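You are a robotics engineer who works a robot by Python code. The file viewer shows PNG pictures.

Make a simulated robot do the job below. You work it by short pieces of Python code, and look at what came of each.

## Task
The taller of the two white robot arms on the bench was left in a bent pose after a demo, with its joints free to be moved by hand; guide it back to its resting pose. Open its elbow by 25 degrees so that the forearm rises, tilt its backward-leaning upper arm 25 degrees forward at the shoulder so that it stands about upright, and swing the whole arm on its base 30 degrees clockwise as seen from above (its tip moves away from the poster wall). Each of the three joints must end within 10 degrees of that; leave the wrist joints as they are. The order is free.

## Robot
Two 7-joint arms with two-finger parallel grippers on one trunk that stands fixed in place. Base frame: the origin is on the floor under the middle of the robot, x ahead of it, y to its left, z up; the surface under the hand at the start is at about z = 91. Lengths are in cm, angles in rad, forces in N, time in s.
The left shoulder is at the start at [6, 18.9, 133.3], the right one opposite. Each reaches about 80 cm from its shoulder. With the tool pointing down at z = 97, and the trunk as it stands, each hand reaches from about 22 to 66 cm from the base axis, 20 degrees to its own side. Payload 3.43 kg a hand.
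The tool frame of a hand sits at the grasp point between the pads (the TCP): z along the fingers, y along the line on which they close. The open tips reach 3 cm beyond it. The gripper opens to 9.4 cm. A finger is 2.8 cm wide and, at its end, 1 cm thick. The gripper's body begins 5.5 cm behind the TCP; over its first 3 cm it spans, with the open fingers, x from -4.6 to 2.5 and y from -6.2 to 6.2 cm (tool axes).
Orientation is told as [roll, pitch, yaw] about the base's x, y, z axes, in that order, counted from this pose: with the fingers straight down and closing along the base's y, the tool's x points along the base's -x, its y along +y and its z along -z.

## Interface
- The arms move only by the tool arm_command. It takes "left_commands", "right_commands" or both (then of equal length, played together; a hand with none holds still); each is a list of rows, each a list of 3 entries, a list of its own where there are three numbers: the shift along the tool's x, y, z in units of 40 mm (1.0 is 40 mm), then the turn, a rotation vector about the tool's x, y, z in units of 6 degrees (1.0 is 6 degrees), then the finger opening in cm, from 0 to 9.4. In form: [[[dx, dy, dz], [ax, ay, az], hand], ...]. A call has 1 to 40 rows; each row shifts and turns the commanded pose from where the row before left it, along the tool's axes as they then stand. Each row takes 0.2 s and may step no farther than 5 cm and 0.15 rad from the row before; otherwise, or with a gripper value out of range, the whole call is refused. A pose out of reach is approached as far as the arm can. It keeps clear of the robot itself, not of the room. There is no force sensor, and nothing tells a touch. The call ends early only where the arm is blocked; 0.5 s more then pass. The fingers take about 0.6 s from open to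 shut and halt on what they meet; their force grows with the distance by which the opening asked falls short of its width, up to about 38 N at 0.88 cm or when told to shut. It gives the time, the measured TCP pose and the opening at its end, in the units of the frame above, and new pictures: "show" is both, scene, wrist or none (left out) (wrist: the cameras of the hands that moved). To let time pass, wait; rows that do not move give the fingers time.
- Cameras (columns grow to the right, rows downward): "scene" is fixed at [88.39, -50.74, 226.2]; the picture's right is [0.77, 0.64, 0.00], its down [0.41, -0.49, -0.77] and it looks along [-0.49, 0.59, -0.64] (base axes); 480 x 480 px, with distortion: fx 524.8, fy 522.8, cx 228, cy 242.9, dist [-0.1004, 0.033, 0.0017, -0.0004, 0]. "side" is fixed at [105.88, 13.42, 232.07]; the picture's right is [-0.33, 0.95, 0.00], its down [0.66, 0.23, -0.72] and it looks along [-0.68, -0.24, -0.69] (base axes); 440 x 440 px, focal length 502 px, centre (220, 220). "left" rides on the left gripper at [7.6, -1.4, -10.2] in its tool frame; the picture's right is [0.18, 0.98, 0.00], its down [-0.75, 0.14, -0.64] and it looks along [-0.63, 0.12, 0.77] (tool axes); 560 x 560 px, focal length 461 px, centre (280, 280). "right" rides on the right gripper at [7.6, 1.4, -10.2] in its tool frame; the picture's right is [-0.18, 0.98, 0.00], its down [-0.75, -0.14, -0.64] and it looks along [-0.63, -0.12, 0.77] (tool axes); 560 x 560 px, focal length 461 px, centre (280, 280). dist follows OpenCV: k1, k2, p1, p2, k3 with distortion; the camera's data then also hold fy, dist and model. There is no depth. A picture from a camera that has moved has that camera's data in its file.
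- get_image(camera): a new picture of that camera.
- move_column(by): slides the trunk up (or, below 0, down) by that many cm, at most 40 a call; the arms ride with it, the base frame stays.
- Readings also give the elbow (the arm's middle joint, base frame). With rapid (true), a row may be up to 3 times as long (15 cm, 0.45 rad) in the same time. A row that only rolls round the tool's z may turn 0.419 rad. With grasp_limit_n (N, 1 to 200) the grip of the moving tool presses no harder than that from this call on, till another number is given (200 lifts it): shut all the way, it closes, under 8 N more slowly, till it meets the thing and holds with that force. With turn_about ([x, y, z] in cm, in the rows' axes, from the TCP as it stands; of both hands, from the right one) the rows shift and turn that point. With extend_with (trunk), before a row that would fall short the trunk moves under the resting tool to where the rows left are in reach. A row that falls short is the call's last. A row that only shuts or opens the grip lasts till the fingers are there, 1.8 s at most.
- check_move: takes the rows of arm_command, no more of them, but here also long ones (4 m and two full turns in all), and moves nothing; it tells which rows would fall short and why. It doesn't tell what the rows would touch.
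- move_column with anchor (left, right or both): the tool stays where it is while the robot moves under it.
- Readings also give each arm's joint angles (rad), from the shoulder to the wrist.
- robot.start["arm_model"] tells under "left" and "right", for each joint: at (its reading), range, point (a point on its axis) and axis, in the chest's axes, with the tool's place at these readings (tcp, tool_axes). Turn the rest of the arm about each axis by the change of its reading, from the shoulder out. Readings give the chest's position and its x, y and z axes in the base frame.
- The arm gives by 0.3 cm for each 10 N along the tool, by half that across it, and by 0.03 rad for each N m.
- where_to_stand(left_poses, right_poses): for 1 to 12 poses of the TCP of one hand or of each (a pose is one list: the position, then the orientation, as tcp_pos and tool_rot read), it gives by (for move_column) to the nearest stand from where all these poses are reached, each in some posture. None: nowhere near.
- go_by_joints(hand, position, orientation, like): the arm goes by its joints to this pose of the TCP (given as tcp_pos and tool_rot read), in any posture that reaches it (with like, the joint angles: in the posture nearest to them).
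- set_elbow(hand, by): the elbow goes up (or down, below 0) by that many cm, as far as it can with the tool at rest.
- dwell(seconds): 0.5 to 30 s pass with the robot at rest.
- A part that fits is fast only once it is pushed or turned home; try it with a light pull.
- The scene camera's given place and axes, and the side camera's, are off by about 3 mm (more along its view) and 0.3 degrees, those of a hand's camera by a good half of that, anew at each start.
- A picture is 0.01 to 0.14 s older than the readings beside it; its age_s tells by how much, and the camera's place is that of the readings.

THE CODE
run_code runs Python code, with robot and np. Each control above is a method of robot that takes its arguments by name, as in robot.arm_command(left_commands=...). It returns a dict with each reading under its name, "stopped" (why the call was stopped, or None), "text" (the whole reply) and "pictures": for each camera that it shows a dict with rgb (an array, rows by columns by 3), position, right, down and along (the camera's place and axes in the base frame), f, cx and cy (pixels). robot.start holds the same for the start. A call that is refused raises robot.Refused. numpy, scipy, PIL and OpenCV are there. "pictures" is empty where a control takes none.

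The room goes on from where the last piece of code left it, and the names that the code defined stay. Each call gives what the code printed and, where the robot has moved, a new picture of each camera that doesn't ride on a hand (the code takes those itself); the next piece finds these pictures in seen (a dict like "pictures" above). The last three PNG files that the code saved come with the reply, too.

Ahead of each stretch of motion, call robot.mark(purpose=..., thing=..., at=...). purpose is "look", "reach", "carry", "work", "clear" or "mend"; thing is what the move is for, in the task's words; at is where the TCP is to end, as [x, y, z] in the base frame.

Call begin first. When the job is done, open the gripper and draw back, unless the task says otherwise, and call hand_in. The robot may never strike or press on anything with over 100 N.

Request:
begin()

```text
The code runs in /workdir/runs/start0.
t: 0.0
left_tcp_pos: [39.53, 18.81, 130.66]
left_tool_rot: [-0.002, 0.0, 0.0]
left_gripper_width: 9.42
left_joint angles: [0.0, 0.253, -0.141, 2.072, 0.002, 0.956, -0.002]
left_elbow: [15.14, 18.97, 163.99]
right_tcp_pos: [39.39, -18.99, 130.81]
right_tool_rot: [0.0, 0.003, 0.001]
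right_gripper_width: 9.4
right_joint angles: [0.0, 0.243, -0.12, 2.061, 0.0, 0.96, 0.0]
right_elbow: [15.06, -18.87, 164.17]
trunk travel left (down, up): [-90.5, 8.5]
chest position: [0.11, 0.02, 133.25]
chest axes: [[1.0, 0.0, -0.0012], [0.0, 1.0, 0.0], [0.0012, 0.0, 1.0]]
at 0 s; pictures: scene, side
```

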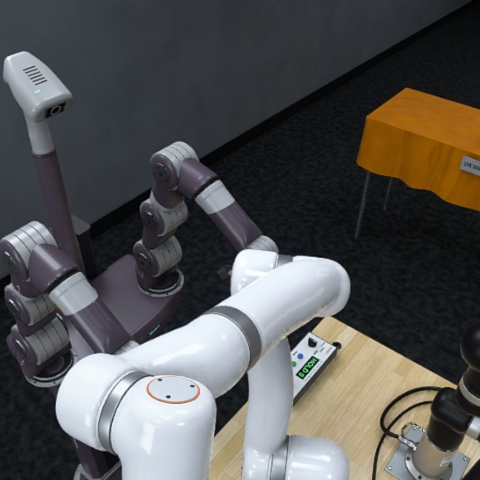

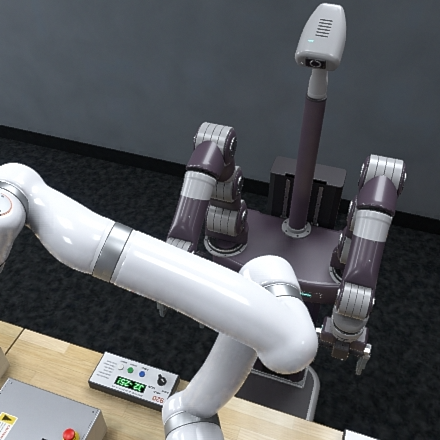

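```python
from PIL import Image
import json
print(robot.start.keys())
print(robot.start['arm_model'])
P={}
for c in ['scene','side','left','right']:
    r=robot.get_image(camera=c)
    p=r['pictures'][c]; P[c]=p
    print(c,{k:v for k,v in p.items() if k!='rgb'})
for c in ['left','right']:
    Image.fromarray(P[c]['rgb']).save(c+'0.png')
a=Image.fromarray(P['scene']['rgb']).resize((960,960),Image.LANCZOS); b=Image.fromarray(P['side']['rgb']).resize((880,880),Image.LANCZOS)
im=Image.new('RGB',(1840,960)); im.paste(a,(0,0)); im.paste(b,(960,0)); im.save('fixed0.png')
```

```text
dict_keys(['stopped', 'text', 't', 'left_tcp_pos', 'left_tool_rot', 'left_gripper_width', 'left_joint angles', 'left_elbow', 'right_tcp_pos', 'right_tool_rot', 'right_gripper_width', 'right_joint angles', 'right_elbow', 'trunk travel left (down, up)', 'chest position', 'chest axes', 'pictures', 'arm_model'])
{'left': {'at': [0.00052, 0.25377, -0.14155, 2.07153, 0.00157, 0.95714, -0.00192], 'range': [[-2.25147, 2.25147], [-0.31416, 2.70526], [-0.45379, 1.65806], [0.03491, 2.56563], [-2.86234, 2.86234], [-2.00713, 0.95993], [-3.00197, 3.00197]], 'point': [[5.85, 18.88, -9.95], [5.83, 18.88, 0.05], [9.8, 18.89, 15.42], [15.0, 18.89, 30.81], [24.08, 18.89, 28.69], [39.14, 18.9, 18.13], [39.16, 18.89, 11.13]], 'axis': [[-0.0012, 0.0, 1.0], [-0.0006, 1.0, 0.0], [-0.0006, 1.0, 0.0], [-0.0006, 1.0, 0.0], [-0.8188, -0.0004, 0.5741], [-0.0014, 1.0, -0.0012], [-0.0021, 0.0012, 1.0]], 'slides': [False, False, False, False, False, False, False], 'tcp': [39.18, 18.88, -2.37], 'tool_axes': [[-1.0, 0.0005, -0.0021], [0.0005, 1.0, -0.0012], [0.0021, -0.0012, -1.0]]}, 'right': {'at': [0.0, 0.24173, -0.12113, 2.06071, 0.0, 0.95993, 0.0], 'range': [[-2.25147, 2.25147], [-0.31416, 2.70526], [-0.45379, 1.65806], [0.03491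, 2.56563], [-2.86234, 2.86234], [-2.00713, 0.95993], [-3.00197, 3.00197]], 'point': [[5.85, -18.88, -9.95], [5.83, -18.88, 0.05], [9.62, -18.88, 15.47], [14.95, -18.88, 30.82], [24.03, -18.88, 28.71], [39.12, -18.88, 18.18], [39.13, -18.89, 11.18]], 'axis': [[0.0012, 0.0, -1.0], [0.0001, 1.0, 0.0], [0.0001, 1.0, 0.0], [0.0001, 1.0, 0.0], [0.8201, 0.0, -0.5722], [0.0, 1.0, 0.0], [0.0016, 0.0, -1.0]], 'slides': [False, False, False, False, False, False, False], 'tcp': [39.15, -18.89, -2.32], 'tool_axes': [[-1.0, 0.0, -0.0016], [0.0, 1.0, 0.0], [0.0016, 0.0, -1.0]]}}
scene {'position': array([ 88.39, -50.74, 226.2 ]), 'right': array([0.7705, 0.6375, 0.    ]), 'down': array([ 0.4094, -0.4948, -0.7665]), 'along': array([-0.4886,  0.5905, -0.6423]), 'f': 524.8, 'cx': 228.0, 'cy': 242.9, 'fy': 522.8, 'dist': array([-0.1004,  0.033 ,  0.0017, -0.0004,  0.    ]), 'model': 'radial', 'age_s': 0.086}
side {'position': array([105.88,  13.42, 232.07]), 'right': array([-0.3268,  0.9451,  0.    ]), 'down': array([ 0.6557,  0.2267, -0.7201]), 'along': array([-0.6806, -0.2353, -0.6938]), 'f': 501.9, 'cx': 220.0, 'cy': 220.0, 'age_s': 0.052}
left {'position': array([ 31.87,  17.38, 141.01]), 'right': array([-0.1844,  0.9829, -0.0011]), 'down': array([0.754 , 0.1423, 0.6412]), 'along': array([ 0.6305,  0.1173, -0.7673]), 'f': 460.8, 'cx': 280.0, 'cy': 280.0, 'age_s': 0.031}
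right {'position': array([ 32.01, -17.33, 141.02]), 'right': array([ 1.836e-01,  9.830e-01, -8.000e-04]), 'down': array([ 0.7554, -0.1406,  0.64  ]), 'along': array([ 0.629 , -0.1181, -0.7684]), 'f': 460.8, 'cx': 280.0, 'cy': 280.0, 'age_s': 0.021}
at 0 s; pictures: left0.png, right0.png, fixed0.png
```

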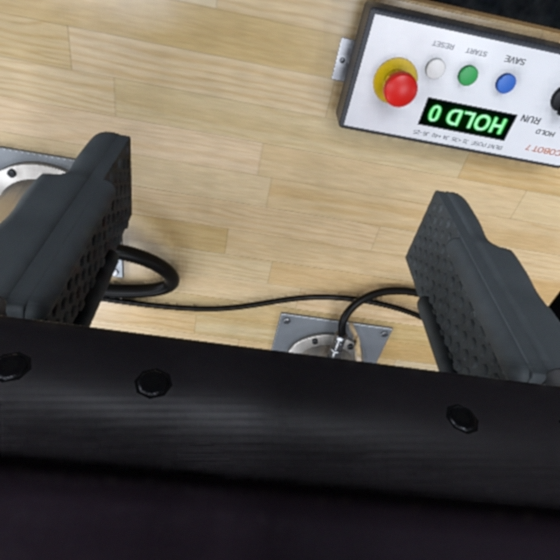

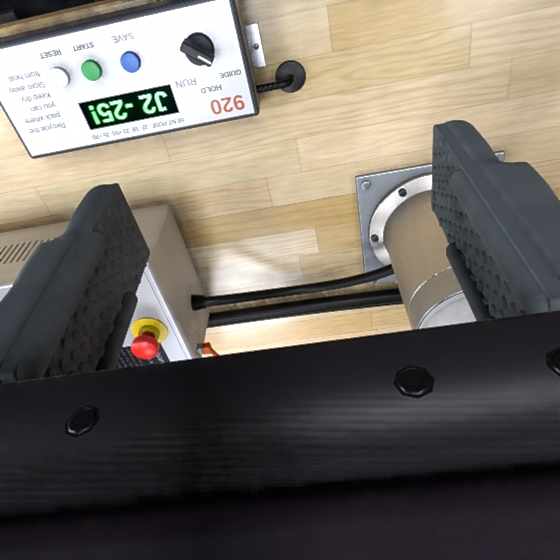

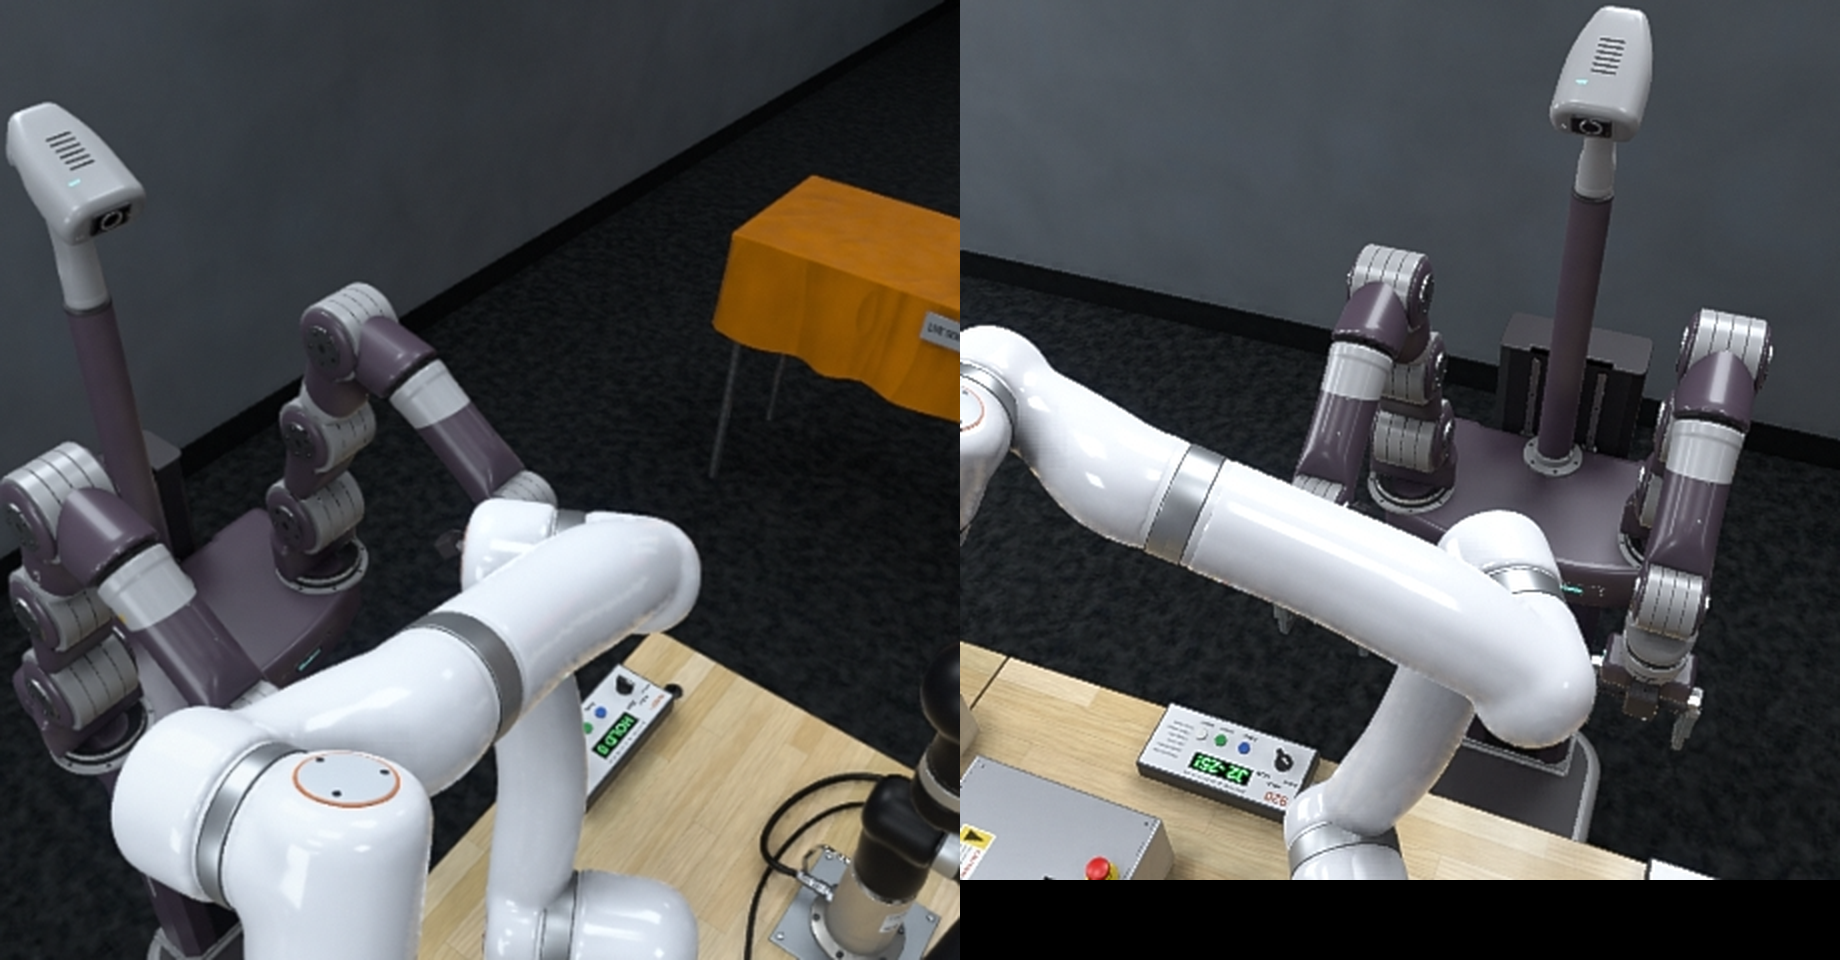

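```python
def crop(rgb,box,s,rot=0):
    im=Image.fromarray(rgb).crop(box); im=im.resize((int(im.width*s),int(im.height*s)),Image.LANCZOS)
    return im.rotate(rot,expand=True,resample=Image.BICUBIC)
crop(P['right']['rgb'],(0,0,320,170),4,170).save('a.png')
crop(P['left']['rgb'],(320,0,560,180),4,190).save('b.png')
crop(P['side']['rgb'],(0,300,260,440),5,0).save('c.png')
```

```text
at 0 s; pictures: a.png, b.png, c.png
```

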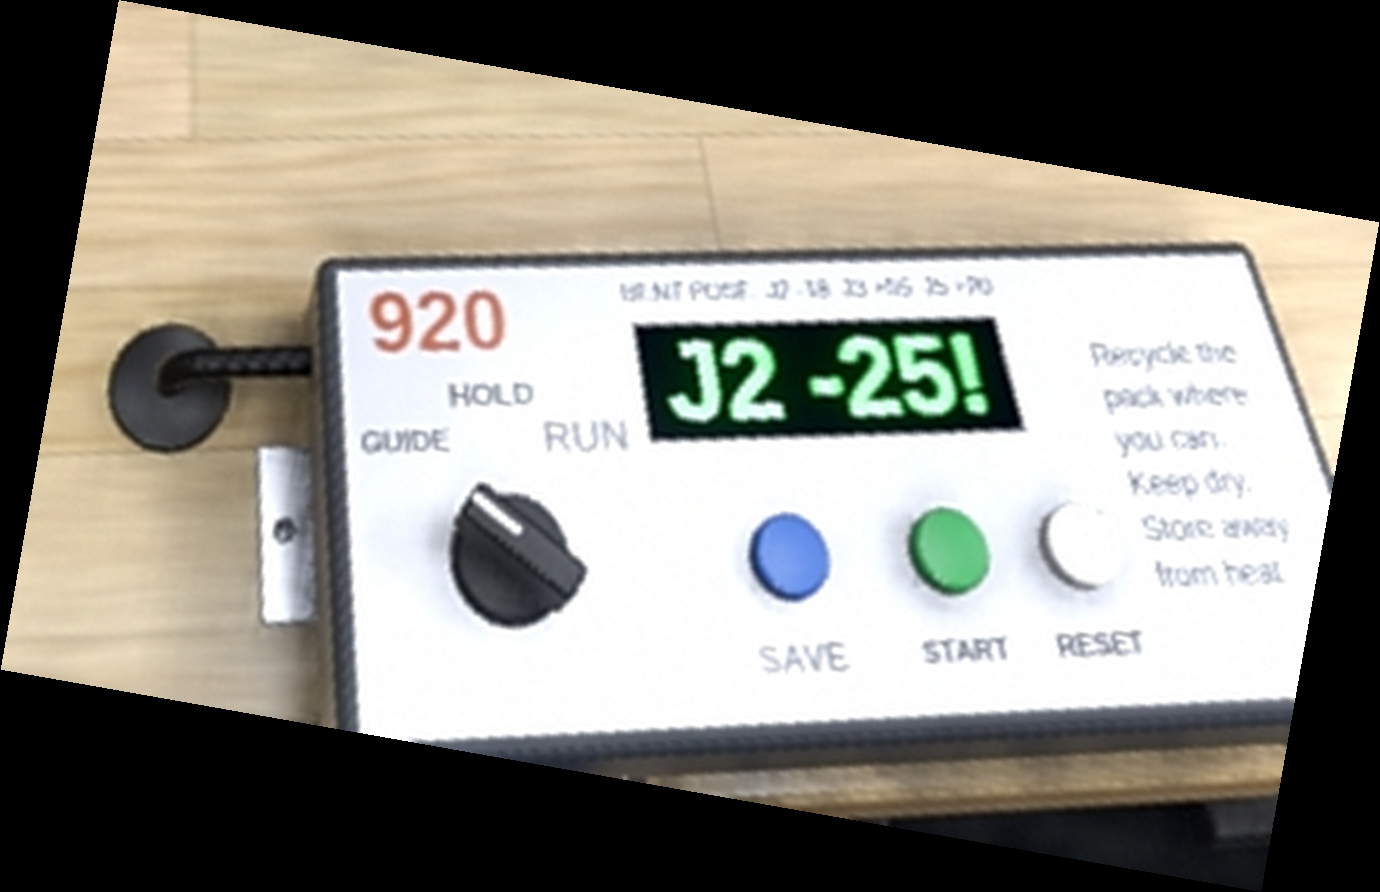

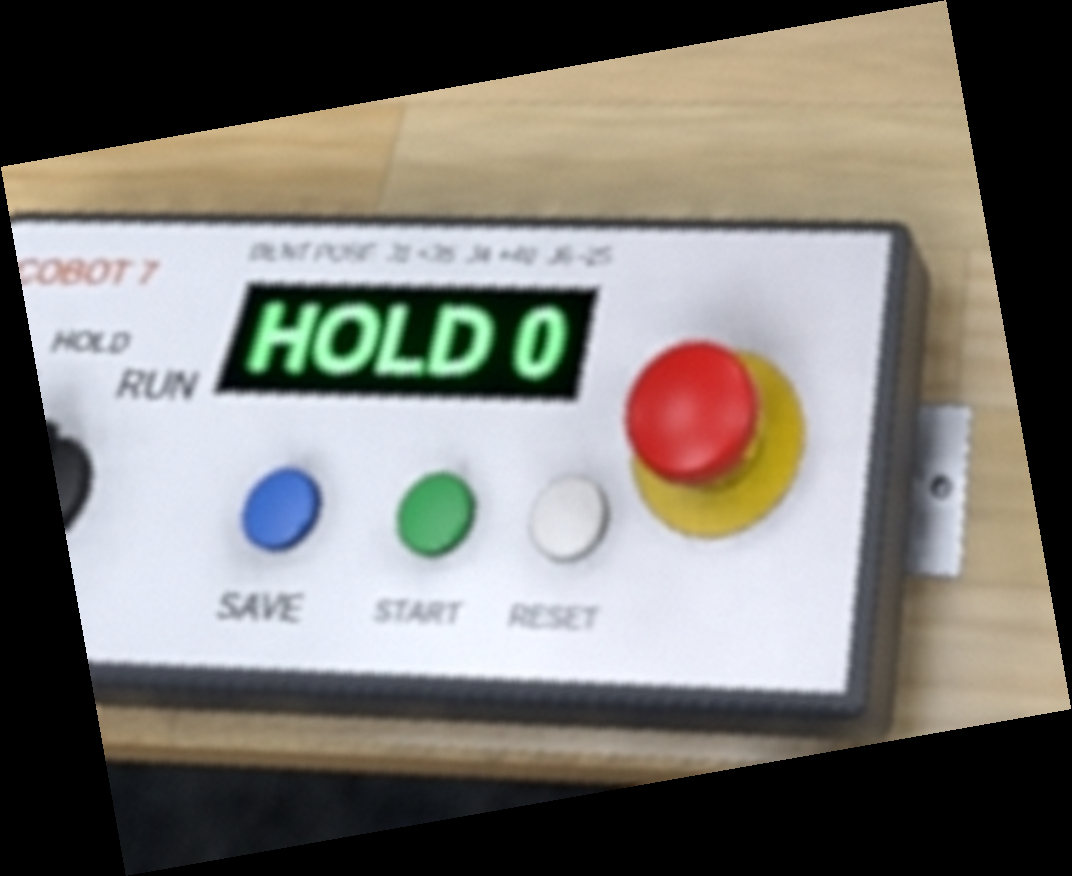

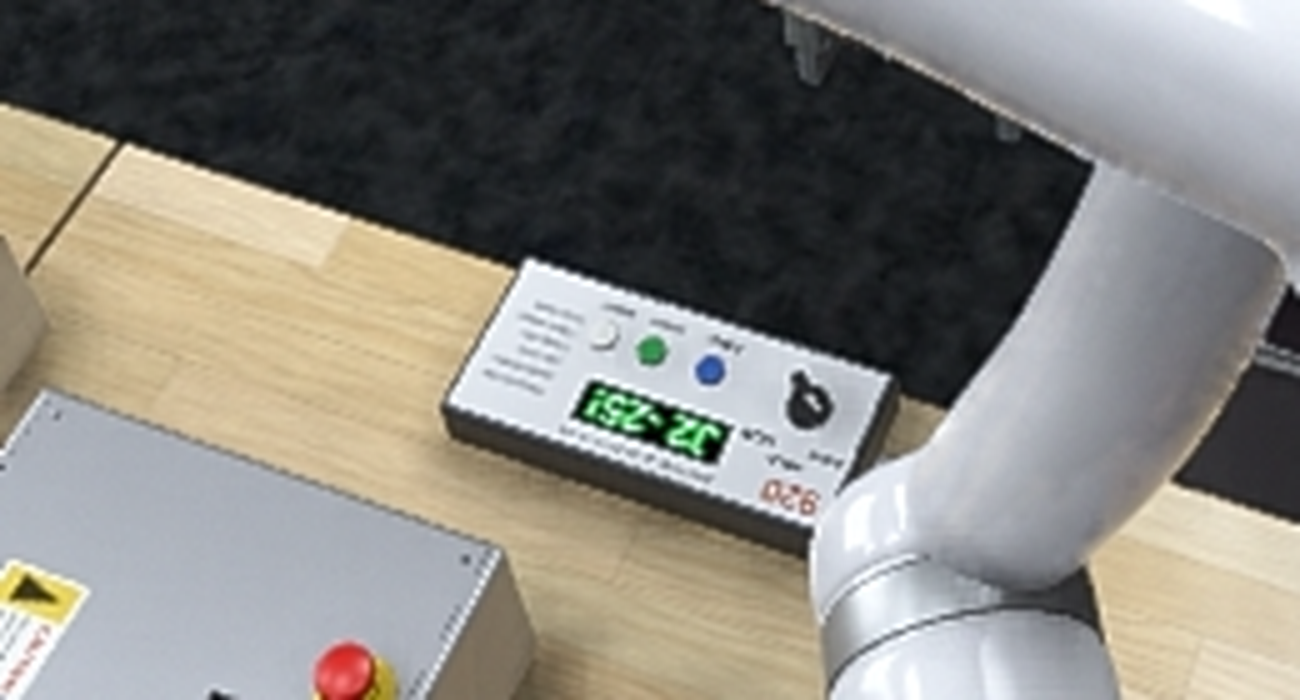

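```python
import cv2
from PIL import ImageDraw
from scipy.spatial.transform import Rotation as Rot
from scipy.optimize import least_squares
np.set_printoptions(precision=2,suppress=True,linewidth=150)
def K(p): return np.array([[p['f'],0,p['cx']],[0,p.get('fy',p['f']),p['cy']],[0,0,1.]])
def proj(p,X):
    X=np.atleast_2d(np.array(X,float)); R=np.array([p['right'],p['down'],p['along']])
    Y=(X-p['position'])@R.T; x=Y[:,0]/Y[:,2]; y=Y[:,1]/Y[:,2]
    if 'dist' in p:
        k1,k2,p1,p2,k3=p['dist']; r2=x*x+y*y; f=1+k1*r2+k2*r2**2+k3*r2**3
        x,y=x*f+2*p1*x*y+p2*(r2+2*x*x), y*f+p1*(r2+2*y*y)+2*p2*x*y
    return np.c_[p['f']*x+p['cx'],p.get('fy',p['f'])*y+p['cy']]
def ray(p,uv):
    u=cv2.undistortPoints(np.array(uv,float).reshape(-1,1,2),K(p),np.array(p.get('dist',np.zeros(5)),float)).reshape(-1,2)
    d=u[:,:1]*p['right']+u[:,1:]*p['down']+p['along']; d/=np.linalg.norm(d,axis=1,keepdims=True)
    return d[0] if len(d)==1 else d
def onz(p,uv,z):
    d=ray(p,uv); return p['position']+d*(z-p['position'][2])/d[2]
def tri(*obs):
    A=np.zeros((3,3));b=np.zeros(3)
    for p,uv in obs:
        d=ray(p,uv);M=np.eye(3)-np.outer(d,d);A+=M;b+=M@p['position']
    X=np.linalg.solve(A,b)
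    return X,[np.linalg.norm(proj(p,X)[0]-uv).round(1) for p,uv in obs]
def grid(p,box,s,step=20,name='g.png',gamma=1.0):
    rgb=(255*(p['rgb']/255.)**gamma).astype(np.uint8)
    im=crop(rgb,box,s); d=ImageDraw.Draw(im)
    for u in range((box[0]//step+1)*step,box[2],step):
        x=(u+.5-box[0])*s; d.line([x,0,x,8],fill=(255,255,0)); d.text((x+2,8),str(u),fill=(255,255,0))
        for v in range((box[1]//step+1)*step,box[3],step):
            y=(v+.5-box[1])*s; d.ellipse([x-1,y-1,x+1,y+1],fill=(255,0,0))
    for v in range((box[1]//step+1)*step,box[3],step):
        y=(v+.5-box[1])*s; d.line([0,y,8,y],fill=(255,255,0)); d.text((10,y-5),str(v),fill=(255,255,0))
    im.save(name); return im
grid(P['scene'],(40,230,380,480),4,name='a.png',gamma=1.6)
grid(P['side'],(0,140,340,440),4,name='b.png',gamma=1.6)
grid(P['right'],(330,120,560,340),4,name='c.png')
print('J4',tri((P['scene'],(233,337)),(P['side'],(111,252))))
print('J3',tri((P['scene'],(283,270)),(P['side'],(283,297))))
print('J2',tri((P['scene'],(280,464)),(P['side'],(190,430))))
print('J5',tri((P['scene'],(122,412)),(P['side'],(8,205))))
print('cap',tri((P['scene'],(173,389)),(P['side'],(-5,205))))
print(onz(P['right'],(435,240),92))
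```

```text
J4 (array([ 62.83, -18.62, 176.52]), [np.float64(2.8), np.float64(2.2)])
J3 (array([ 53.42,   6.53, 164.29]), [np.float64(0.6), np.float64(0.6)])
J2 (array([ 65.46,  -6.84, 129.34]), [np.float64(2.6), np.float64(2.5)])
J5 (array([ 62.61, -35.65, 180.72]), [np.float64(2.7), np.float64(1.7)])
cap (array([ 67.22, -32.7 , 185.6 ]), [np.float64(3.5), np.float64(2.3)])
[69.19 -3.96 92.  ]
at 0 s; pictures: a.png, b.png, c.png
```

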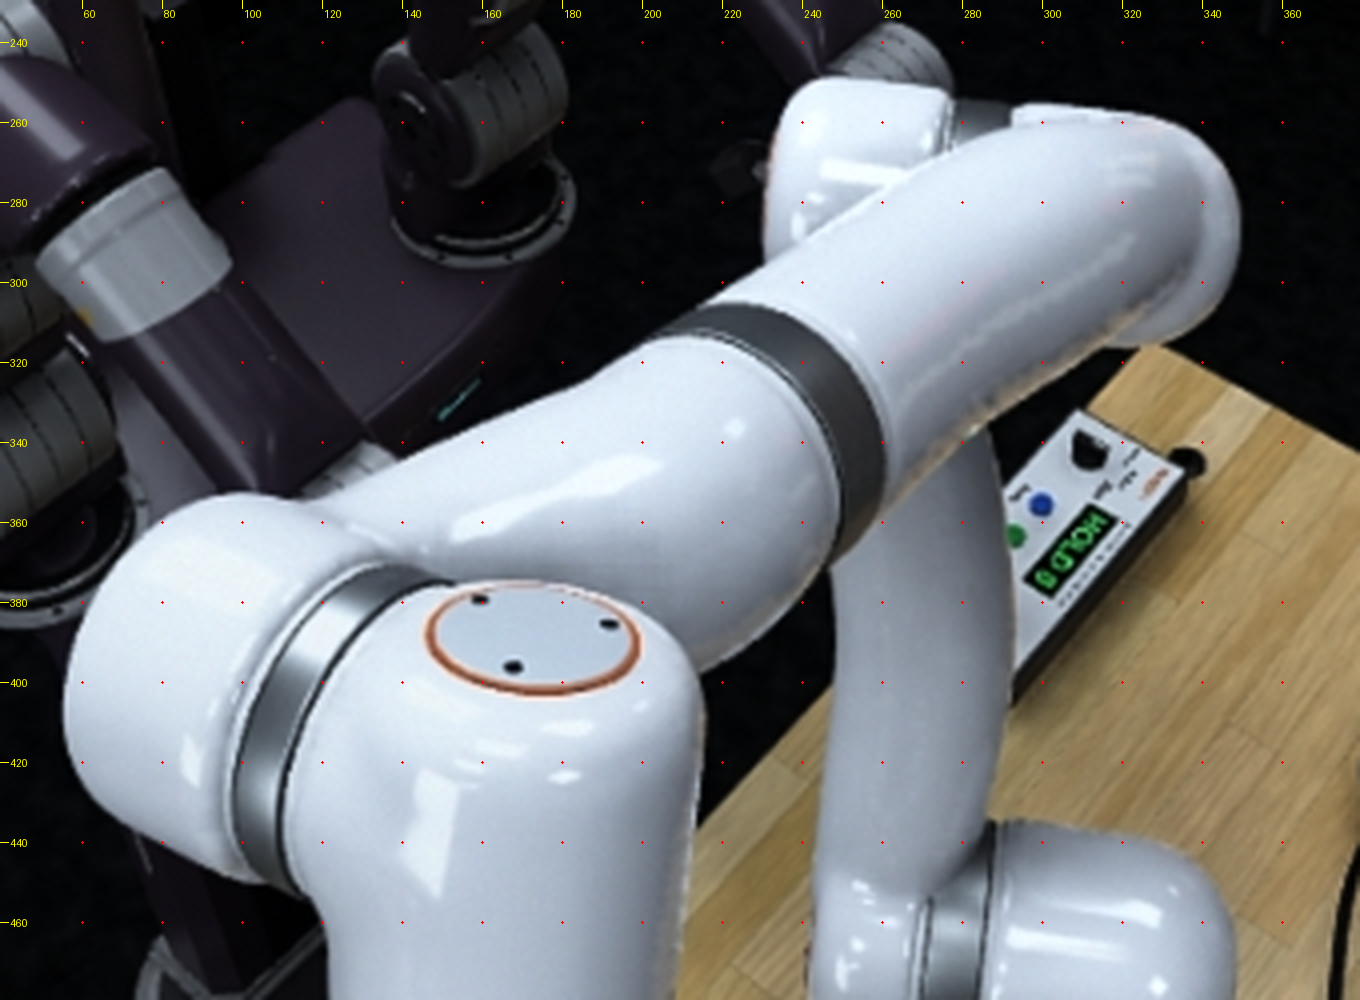

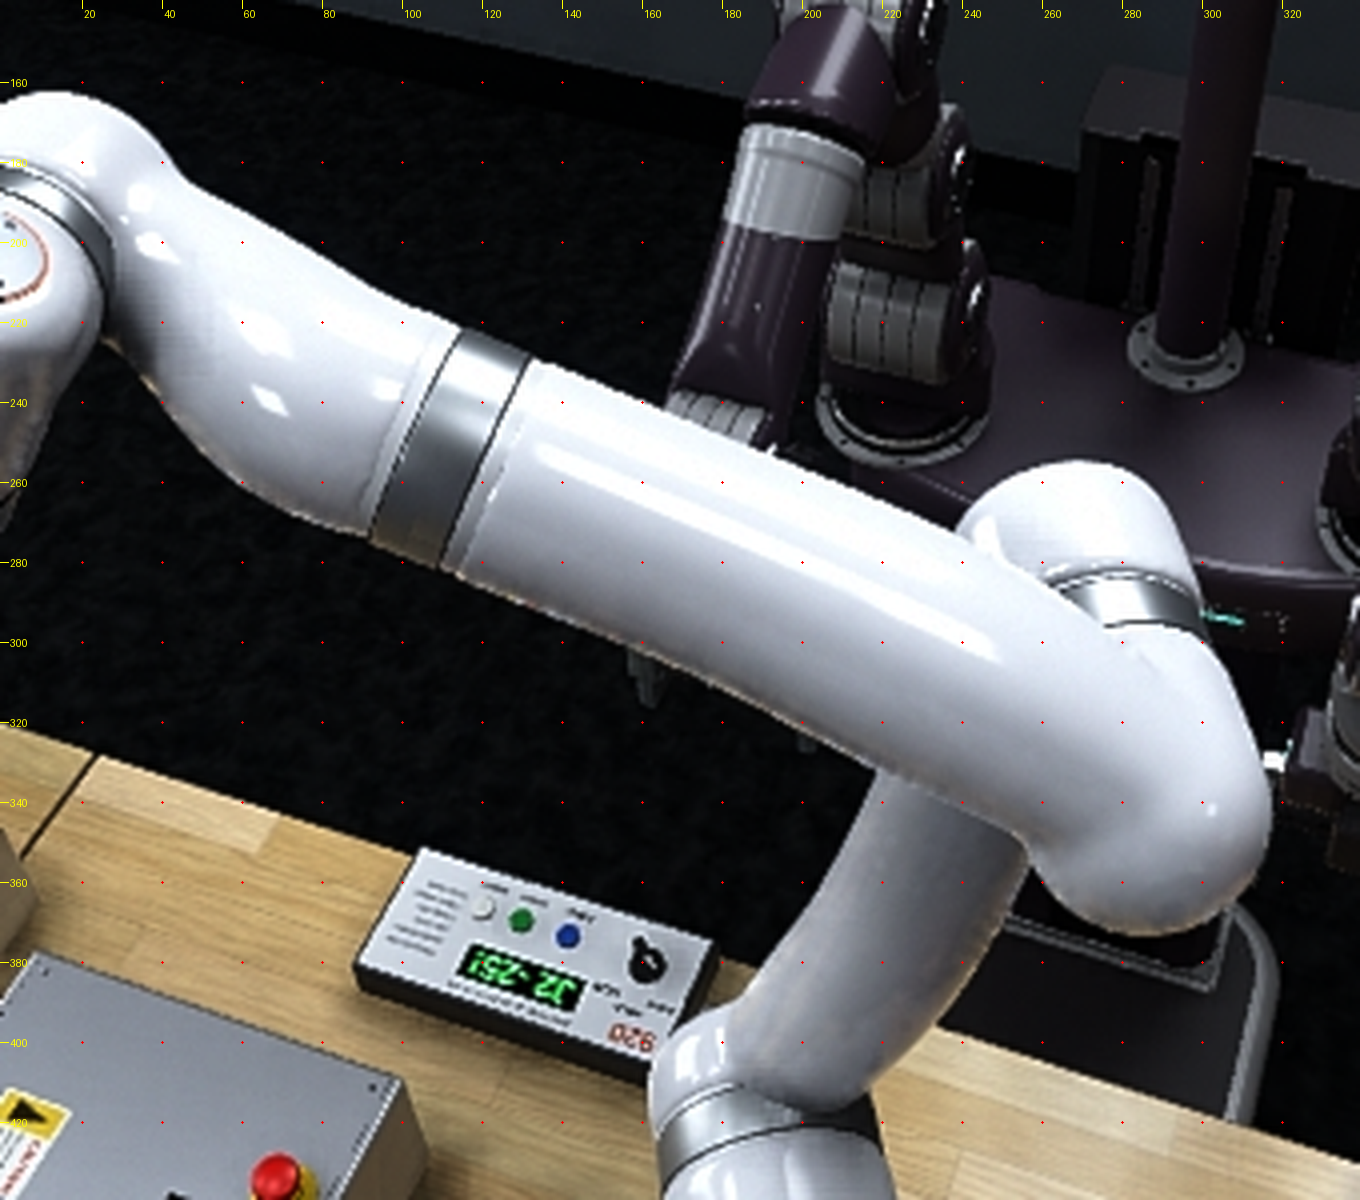

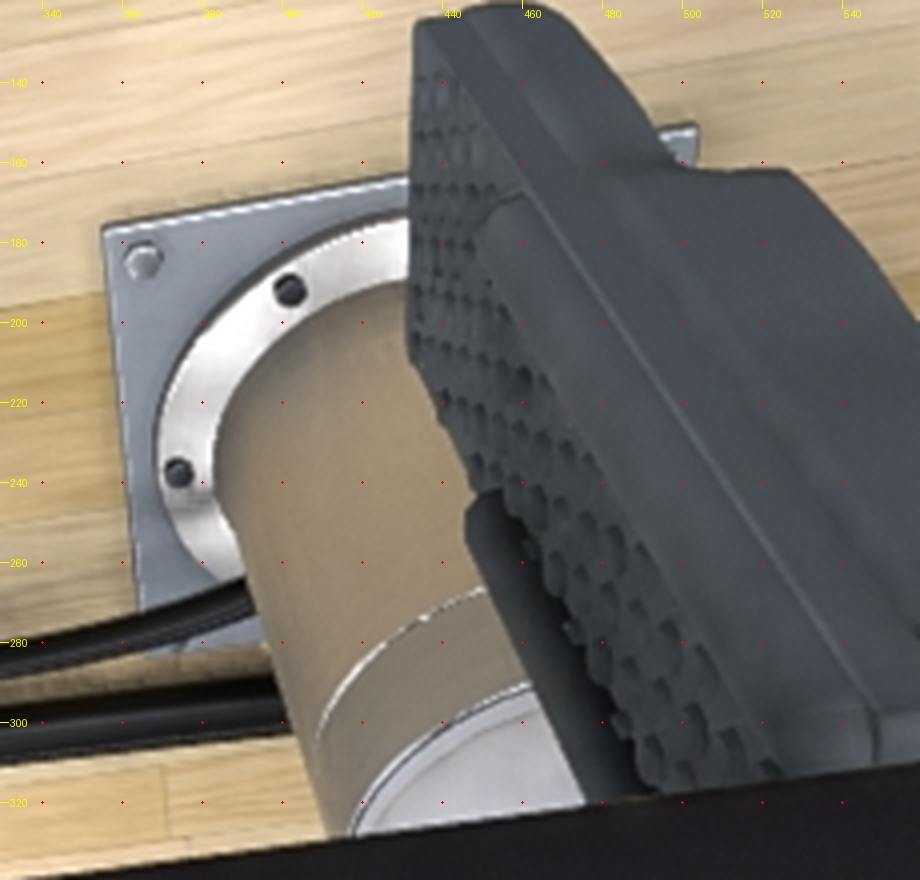

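```python
from scipy.ndimage import map_coordinates, gaussian_filter
def edgepts(p,a,b,n=12,w=4):
    g=gaussian_filter(p['rgb'].astype(float).mean(2),0.5)
    a=np.array(a,float);b=np.array(b,float);t=(b-a)/np.linalg.norm(b-a);nn=np.array([-t[1],t[0]])
    out=[]
    for s in np.linspace(0,1,n):
        c=a+(b-a)*s; ss=np.arange(-w,w+.01,.1); pts=c+ss[:,None]*nn
        v=np.mean([map_coordinates(g,[pts[:,1]+k*t[1],pts[:,0]+k*t[0]],order=3,mode='nearest') for k in(-1,0,1)],0)
        i=np.argmax(abs(np.gradient(v))); out.append(pts[i])
    return np.array(out)
sc,sd=P['scene'],P['side']
E={'sd_top':(sd,edgepts(sd,(138,231),(236,270))),'sd_bot':(sd,edgepts(sd,(114,284),(216,330))),
   'sc_top':(sc,edgepts(sc,(220,302),(272,270))),'sc_bot':(sc,edgepts(sc,(262,356),(312,317)))}
for k,(p,e) in E.items(): print(k,e.round(1).tolist())
def linedist(p,uv,A,d):
    D=np.atleast_2d(ray(p,uv)); n=np.cross(D,d); n/=np.linalg.norm(n,axis=1,keepdims=True)
    dist=n@(p['position']-A)
    # along coordinate
    w=p['position']-A; b=D@d; s=(w@d-b*(D@w))/(1-b*b)
    return dist,s
def dirv(h,e): h,e=np.radians([h,e]); return np.array([np.cos(h)*np.cos(e),np.sin(h)*np.cos(e),np.sin(e)])
def f(x):
    A=np.array([x[0],-18.6,x[1]]); d=dirv(x[2],x[3]); r=[]
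    for k,(p,e) in E.items():
        ds,s=linedist(p,e,A,d); r+=list(abs(ds)-(x[4]+x[5]*s))
    return r
s=least_squares(f,[62.8,176.5,-70,24,4.4,0],loss='soft_l1',f_scale=.1); print(s.x, np.std(s.fun))
x=s.x;A=np.array([x[0],-18.6,x[1]]); d=dirv(x[2],x[3])
for k,(p,e) in E.items(): print(k,*linedist(p,e,A,d),sep='\n')
```

```text
sd_top [[138.1, 230.6], [147.0, 234.3], [155.9, 237.9], [164.7, 241.7], [173.6, 245.4], [182.4, 249.2], [191.2, 252.8], [200.1, 256.5], [209.1, 259.9], [217.8, 263.8], [226.7, 267.5], [235.4, 271.4]]
sd_bot [[114.0, 284.0], [123.3, 288.2], [132.8, 291.9], [142.2, 295.7], [151.7, 299.5], [161.1, 303.4], [170.5, 307.3], [179.5, 311.9], [188.7, 316.4], [197.6, 321.4], [206.6, 326.0], [215.5, 331.0]]
sc_top [[220.1, 302.2], [224.7, 299.1], [229.5, 296.3], [234.3, 293.5], [239.2, 290.9], [243.5, 287.2], [248.1, 284.1], [252.8, 281.2], [257.5, 278.1], [262.9, 276.4], [266.7, 272.0], [271.7, 269.5]]
sc_bot [[260.0, 353.5], [265.9, 351.6], [270.1, 347.6], [275.5, 345.1], [279.5, 341.0], [284.0, 337.3], [288.7, 333.9], [293.5, 330.8], [298.3, 327.6], [303.3, 324.6], [308.1, 321.3], [312.7, 317.9]]
[ 48.21 154.89 -99.59  -0.41   5.81  -0.  ] 0.11721206295500815
sd_top
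[5.87 5.87 5.86 5.82 5.82 5.78 5.78 5.77 5.81 5.75 5.75 5.69]
[  8.82   6.6    4.41   2.25   0.12  -1.97  -4.04  -6.07  -8.08 -10.06 -12.01 -13.93]
sd_bot
[-6.06 -6.04 -5.92 -5.82 -5.71 -5.63 -5.56 -5.64 -5.68 -5.83 -5.9  -6.05]
[  8.74   6.42   4.14   1.9   -0.31  -2.49  -4.63  -6.75  -8.84 -10.89 -12.91 -14.91]
sc_top
[5.84 5.87 5.84 5.8  5.73 5.89 5.92 5.91 5.94 5.67 5.99 5.89]
[-16.08 -17.17 -18.28 -19.41 -20.54 -21.69 -22.85 -24.03 -25.22 -26.43 -27.64 -28.88]
sc_bot
[-5.57 -5.9  -5.78 -5.98 -5.8  -5.75 -5.75 -5.81 -5.85 -5.95 -5.99 -6.  ]
[-17.01 -18.14 -19.29 -20.45 -21.63 -22.82 -24.02 -25.24 -26.48 -27.73 -29.   -30.28]
at 0 s; pictures: none, as the robot has not moved
```

```python
def multi(items,name):
    ims=[grid(p,b,s,10,'tmp.jpg',1.3) for p,b,s in items]
    W=sum(i.width for i in ims);H=max(i.height for i in ims);im=Image.new('RGB',(W,H));x=0
    for i in ims: im.paste(i,(x,0));x+=i.width
    im.save(name)
multi([(sc,(190,290,280,385),8),(sd,(70,205,150,300),8)],'a.png')
multi([(sc,(225,240,355,325),7),(sd,(230,245,325,380),7)],'b.png')
multi([(sc,(230,420,360,480),7),(sd,(150,380,235,440),8)],'c.png')
```

```text
at 0 s; pictures: a.png, b.png, c.png
```

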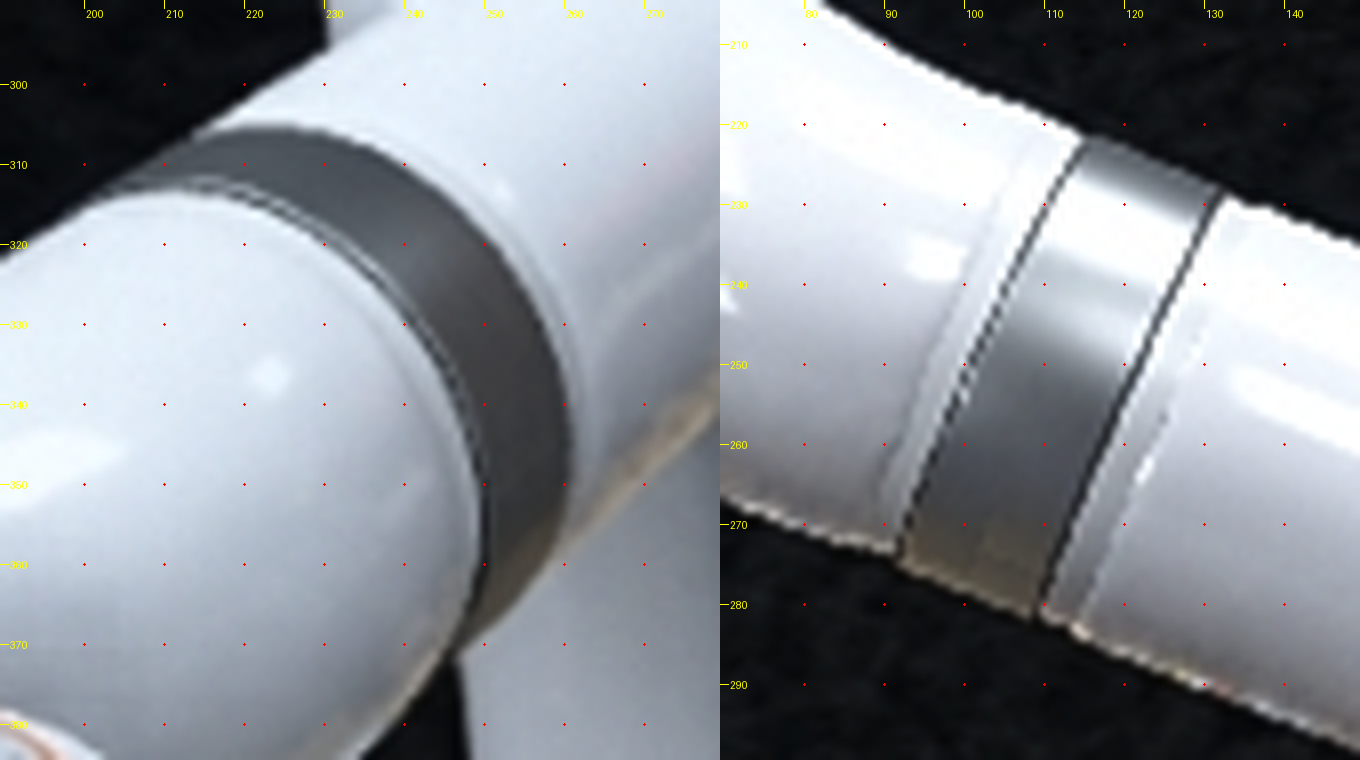

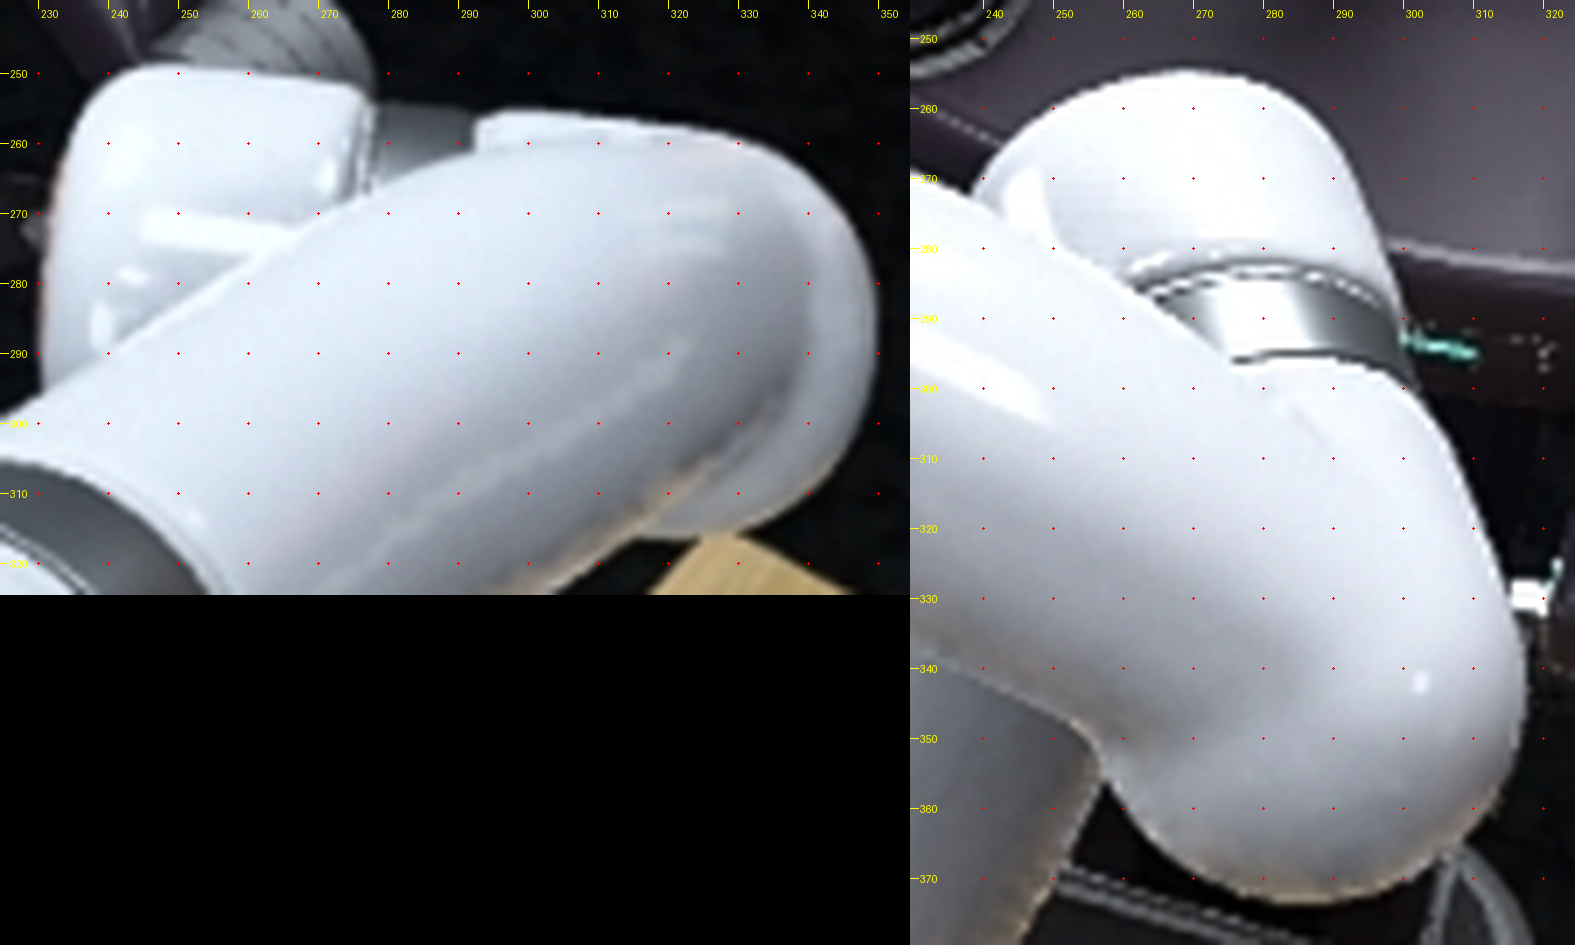

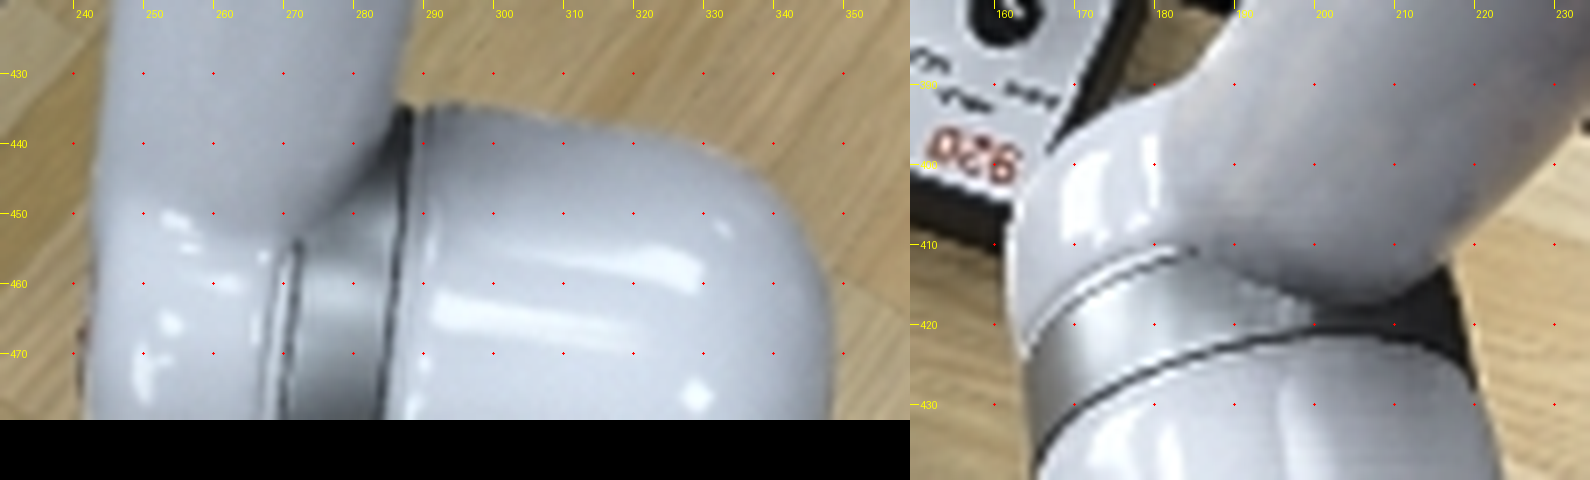

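```python
def circ(C,d,r,n=360):
    d=np.array(d,float);a=np.cross(d,[0,0,1.]) if abs(d[2])<.9 else np.cross(d,[1.,0,0]);a/=np.linalg.norm(a);b=np.cross(d,a)
    t=np.linspace(0,2*np.pi,n);return np.array(C)+r*(np.cos(t)[:,None]*a+np.sin(t)[:,None]*b)
def cd(p,uv,C,d,r):
    q=proj(p,circ(C,d,r,200));uv=np.array(uv,float);a=q[:-1];b=q[1:];ab=b-a
    t=np.clip(((uv[:,None]-a)*ab).sum(2)/(ab*ab).sum(1),0,1)
    D=uv[:,None]-(a+t[...,None]*ab);dist=np.linalg.norm(D,axis=2);i=dist.argmin(1);k=np.arange(len(uv))
    sg=np.sign(ab[i,0]*D[k,i,1]-ab[i,1]*D[k,i,0]);return sg*dist[k,i]
# J4 ring
J4f={'sc':[(203,313.8),(212,312.8),(220,314),(230,319),(240,328.5),(246,338),(249.5,350),(249.7,360),(247.5,368)],'sd':[(115,222),(109.8,230),(105,240),(100.4,250),(96.3,260),(92.5,270),(91.7,274)]}
J4b={'sc':[(215,306),(222,305),(230,306),(240,310),(250,319),(257,330),(260.3,340),(260.7,350),(259.3,357)],'sd':[(132,229),(126.2,240),(121.5,250),(117,260),(113,270),(109.3,281)]}
cams={'sc':sc,'sd':sd}
def f4(x):
    C=x[:3];d=dirv(x[3],x[4]);r=[]
    for k in cams: r+=list(cd(cams[k],J4f[k],C+d*x[6]/2,d,x[5]))+list(cd(cams[k],J4b[k],C-d*x[6]/2,d,x[5]))
    return r
s=least_squares(f4,[62.8,-18.6,176.5,-70,24,4.4,2.8]);print('J4',s.x,np.std(s.fun));X4=s.x
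# J2 ring
J2o={'sc':[(288,436),(287.3,445),(286,455),(285,465),(284,477)],'sd':[(165,438),(170,431),(180,425.7),(190,422.6),(200,421),(210,421.7),(217,424),(220,428)]}
J2i={'sc':[(272,455),(271,465),(270,477)],'sd':[(164.5,424),(170,417),(177,413),(184,411)]}
def f2(x):
    C=x[:3];d=dirv(x[3],0);r=[]
    for k in cams: r+=list(cd(cams[k],J2o[k],C+d*x[5]/2,d,x[4]))+list(cd(cams[k],J2i[k],C-d*x[5]/2,d,x[4]))
    return r
s=least_squares(f2,[65.5,-6.8,128,20,6,3]);print('J2',s.x,np.std(s.fun));X2=s.x
# base flange in right cam
fl=[(430,173),(410,179),(390,191),(376,207),(369,225),(369.5,245),(376,257)]
for z in (92,93,94):
  s=least_squares(lambda x:cd(P['right'],fl,[x[0],x[1],z],[0,0,1],x[2]),[70,-4,9]);print(z,s.x,np.std(s.fun))
print([onz(P['right'],uv,92) for uv in [(355,176),(503,151),(365,284)]])
```

```text
J4 [ 61.43 -19.47 175.15 -80.95  23.92   4.69   2.93] 0.44937649963109927
J2 [ 64.73  -6.83 127.72  29.11   5.87   2.7 ] 0.5901821936354122
92 [67.07 -4.81  7.63] 0.16138118544192767
93 [66.35 -5.07  7.47] 0.16138118543800112
94 [65.64 -5.32  7.31] 0.16138118546182428
[array([ 58.23, -13.38,  92.  ]), array([58.2,  3.2, 92. ]), array([ 75.02, -13.35,  92.  ])]
at 0 s; pictures: none, as the robot has not moved
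```

```python
multi([(sc,(50,345,230,480),6),(sd,(0,155,70,280),6)],'a.png')
# J3 housing
J3i={'sc':[(277.5,255),(277,261),(276.5,267)],'sd':[(262,286.5),(270,283.5),(280,282),(290,283.7),(297,288)]}
J3o={'sc':[(292.5,257),(292,261)],'sd':[(276,296),(285,295),(293,296),(299,299)]}
E3={'sc':np.r_[edgepts(sc,(256,249.5),(272,251.5),4,2),edgepts(sc,(298,255.3),(320,257.5),4,2)],'sd':np.r_[edgepts(sd,(294,273),(298,284),3,2),edgepts(sd,(308,311),(313,324),3,2)]}
print(E3)
def f3(x):
    C=x[:3];d=dirv(x[3],0);r=[]
    for k in cams:
        r+=list(cd(cams[k],J3o[k],C+d*x[5]/2,d,x[4]))+list(cd(cams[k],J3i[k],C-d*x[5]/2,d,x[4]))
        r+=list(5*(abs(linedist(cams[k],E3[k],C,d)[0])-x[4]-.15))
    ds=linedist(sc,[(318,316.3)],C,d)[0]; r+=list(5*(abs(ds)-x[4]-.15))
    return r
s=least_squares(f3,[53.4,6.5,164,29,5,2.8]);print('J3',s.x,np.std(s.fun));X3=s.x
```

```text
{'sc': array([[256.  , 249.5 ],
       [261.36, 249.97],
       [266.7 , 250.54],
       [272.01, 251.4 ],
       [298.  , 255.3 ],
       [305.38, 255.54],
       [312.7 , 256.47],
       [320.01, 257.4 ]]), 'sd': array([[294.19, 272.93],
       [296.28, 278.4 ],
       [298.56, 283.79],
       [308.  , 311.  ],
       [310.59, 317.46],
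       [313.19, 323.93]])}
J3 [ 54.27   5.66 162.58  28.37   4.68   2.64] 1.215396163056589
at 0 s; pictures: a.png
```

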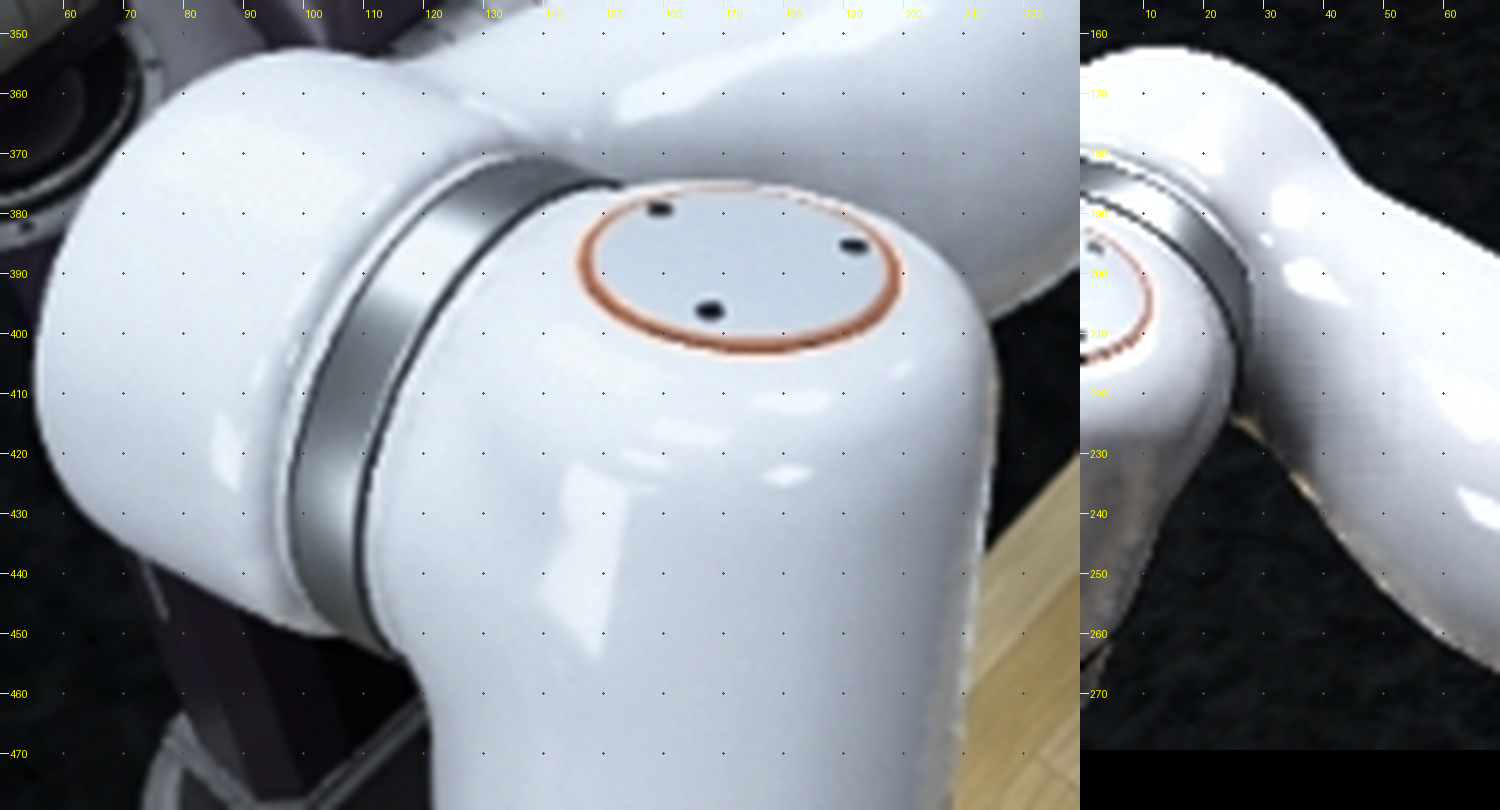

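```python
J5i={'sc':[(137,370.3),(130,371.5),(120,378),(110,389),(102,404),(98,420),(98,435),(101,446)],'sd':[(1,180.3),(10,183.5),(20,190.5),(26.5,199)]}
J5o={'sc':[(150,375),(140,377.5),(130,385),(120,398),(112.5,415),(109.3,432),(110,445),(114,453)],'sd':[(1,187),(10,191.3),(18,198),(23,206),(25.5,215)]}
def f5(x):
    C=x[:3];d=dirv(x[3],x[6]);r=[]
    for k in cams: r+=list(cd(cams[k],J5o[k],C+d*x[5]/2,d,x[4]))+list(cd(cams[k],J5i[k],C-d*x[5]/2,d,x[4]))
    return r
s=least_squares(f5,[62,-36,180,20,4,1.5,0]);print('J5',s.x,np.std(s.fun));X5=s.x
cap={'sc':[(147,388),(150,381),(160,376.5),(172,375.3),(185,378),(195,383),(198.6,390),(195,397),(185,401.3),(173,402),(160,399.5),(150,394)],'sd':[(2,193.5),(8,198),(11,204),(9,210),(4,213.3)]}
def f6(x):
    C=x[:3];d=np.array([x[3],x[4],1]);d/=np.linalg.norm(d);r=[]
    for k in cams: r+=list(cd(cams[k],cap[k],C,d,x[5]))
    return r
s=least_squares(f6,[67,-33,185,0,0,2.5]);print('cap',s.x,np.std(s.fun));X6=s.x
B=np.array([66.5,-5.1,0]);H0=-61.3
def loc(X,h=H0): 
    X=np.array(X)-B; return np.array([X@dirv(h,0),X@dirv(h+90,0),X[2]])
for n,X in zip('2 3 4 5 cap'.split(),[X2,X3,X4,X5,X6]): print(n,loc(X[:3]))
```

```text
J5 [ 64.47 -35.18 181.73   5.03   4.25   1.66  18.45] 1.091383021935756
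cap [ 67.21 -32.78 186.2   -0.23   0.48   2.33] 1.2425041219855306
2 [  0.67  -2.38 127.72]
3 [-15.31  -5.56 162.58]
4 [ 10.17 -11.35 175.15]
5 [ 25.42 -16.22 181.73]
cap [ 24.63 -12.67 186.2 ]
at 0 s; pictures: none, as the robot has not moved
```

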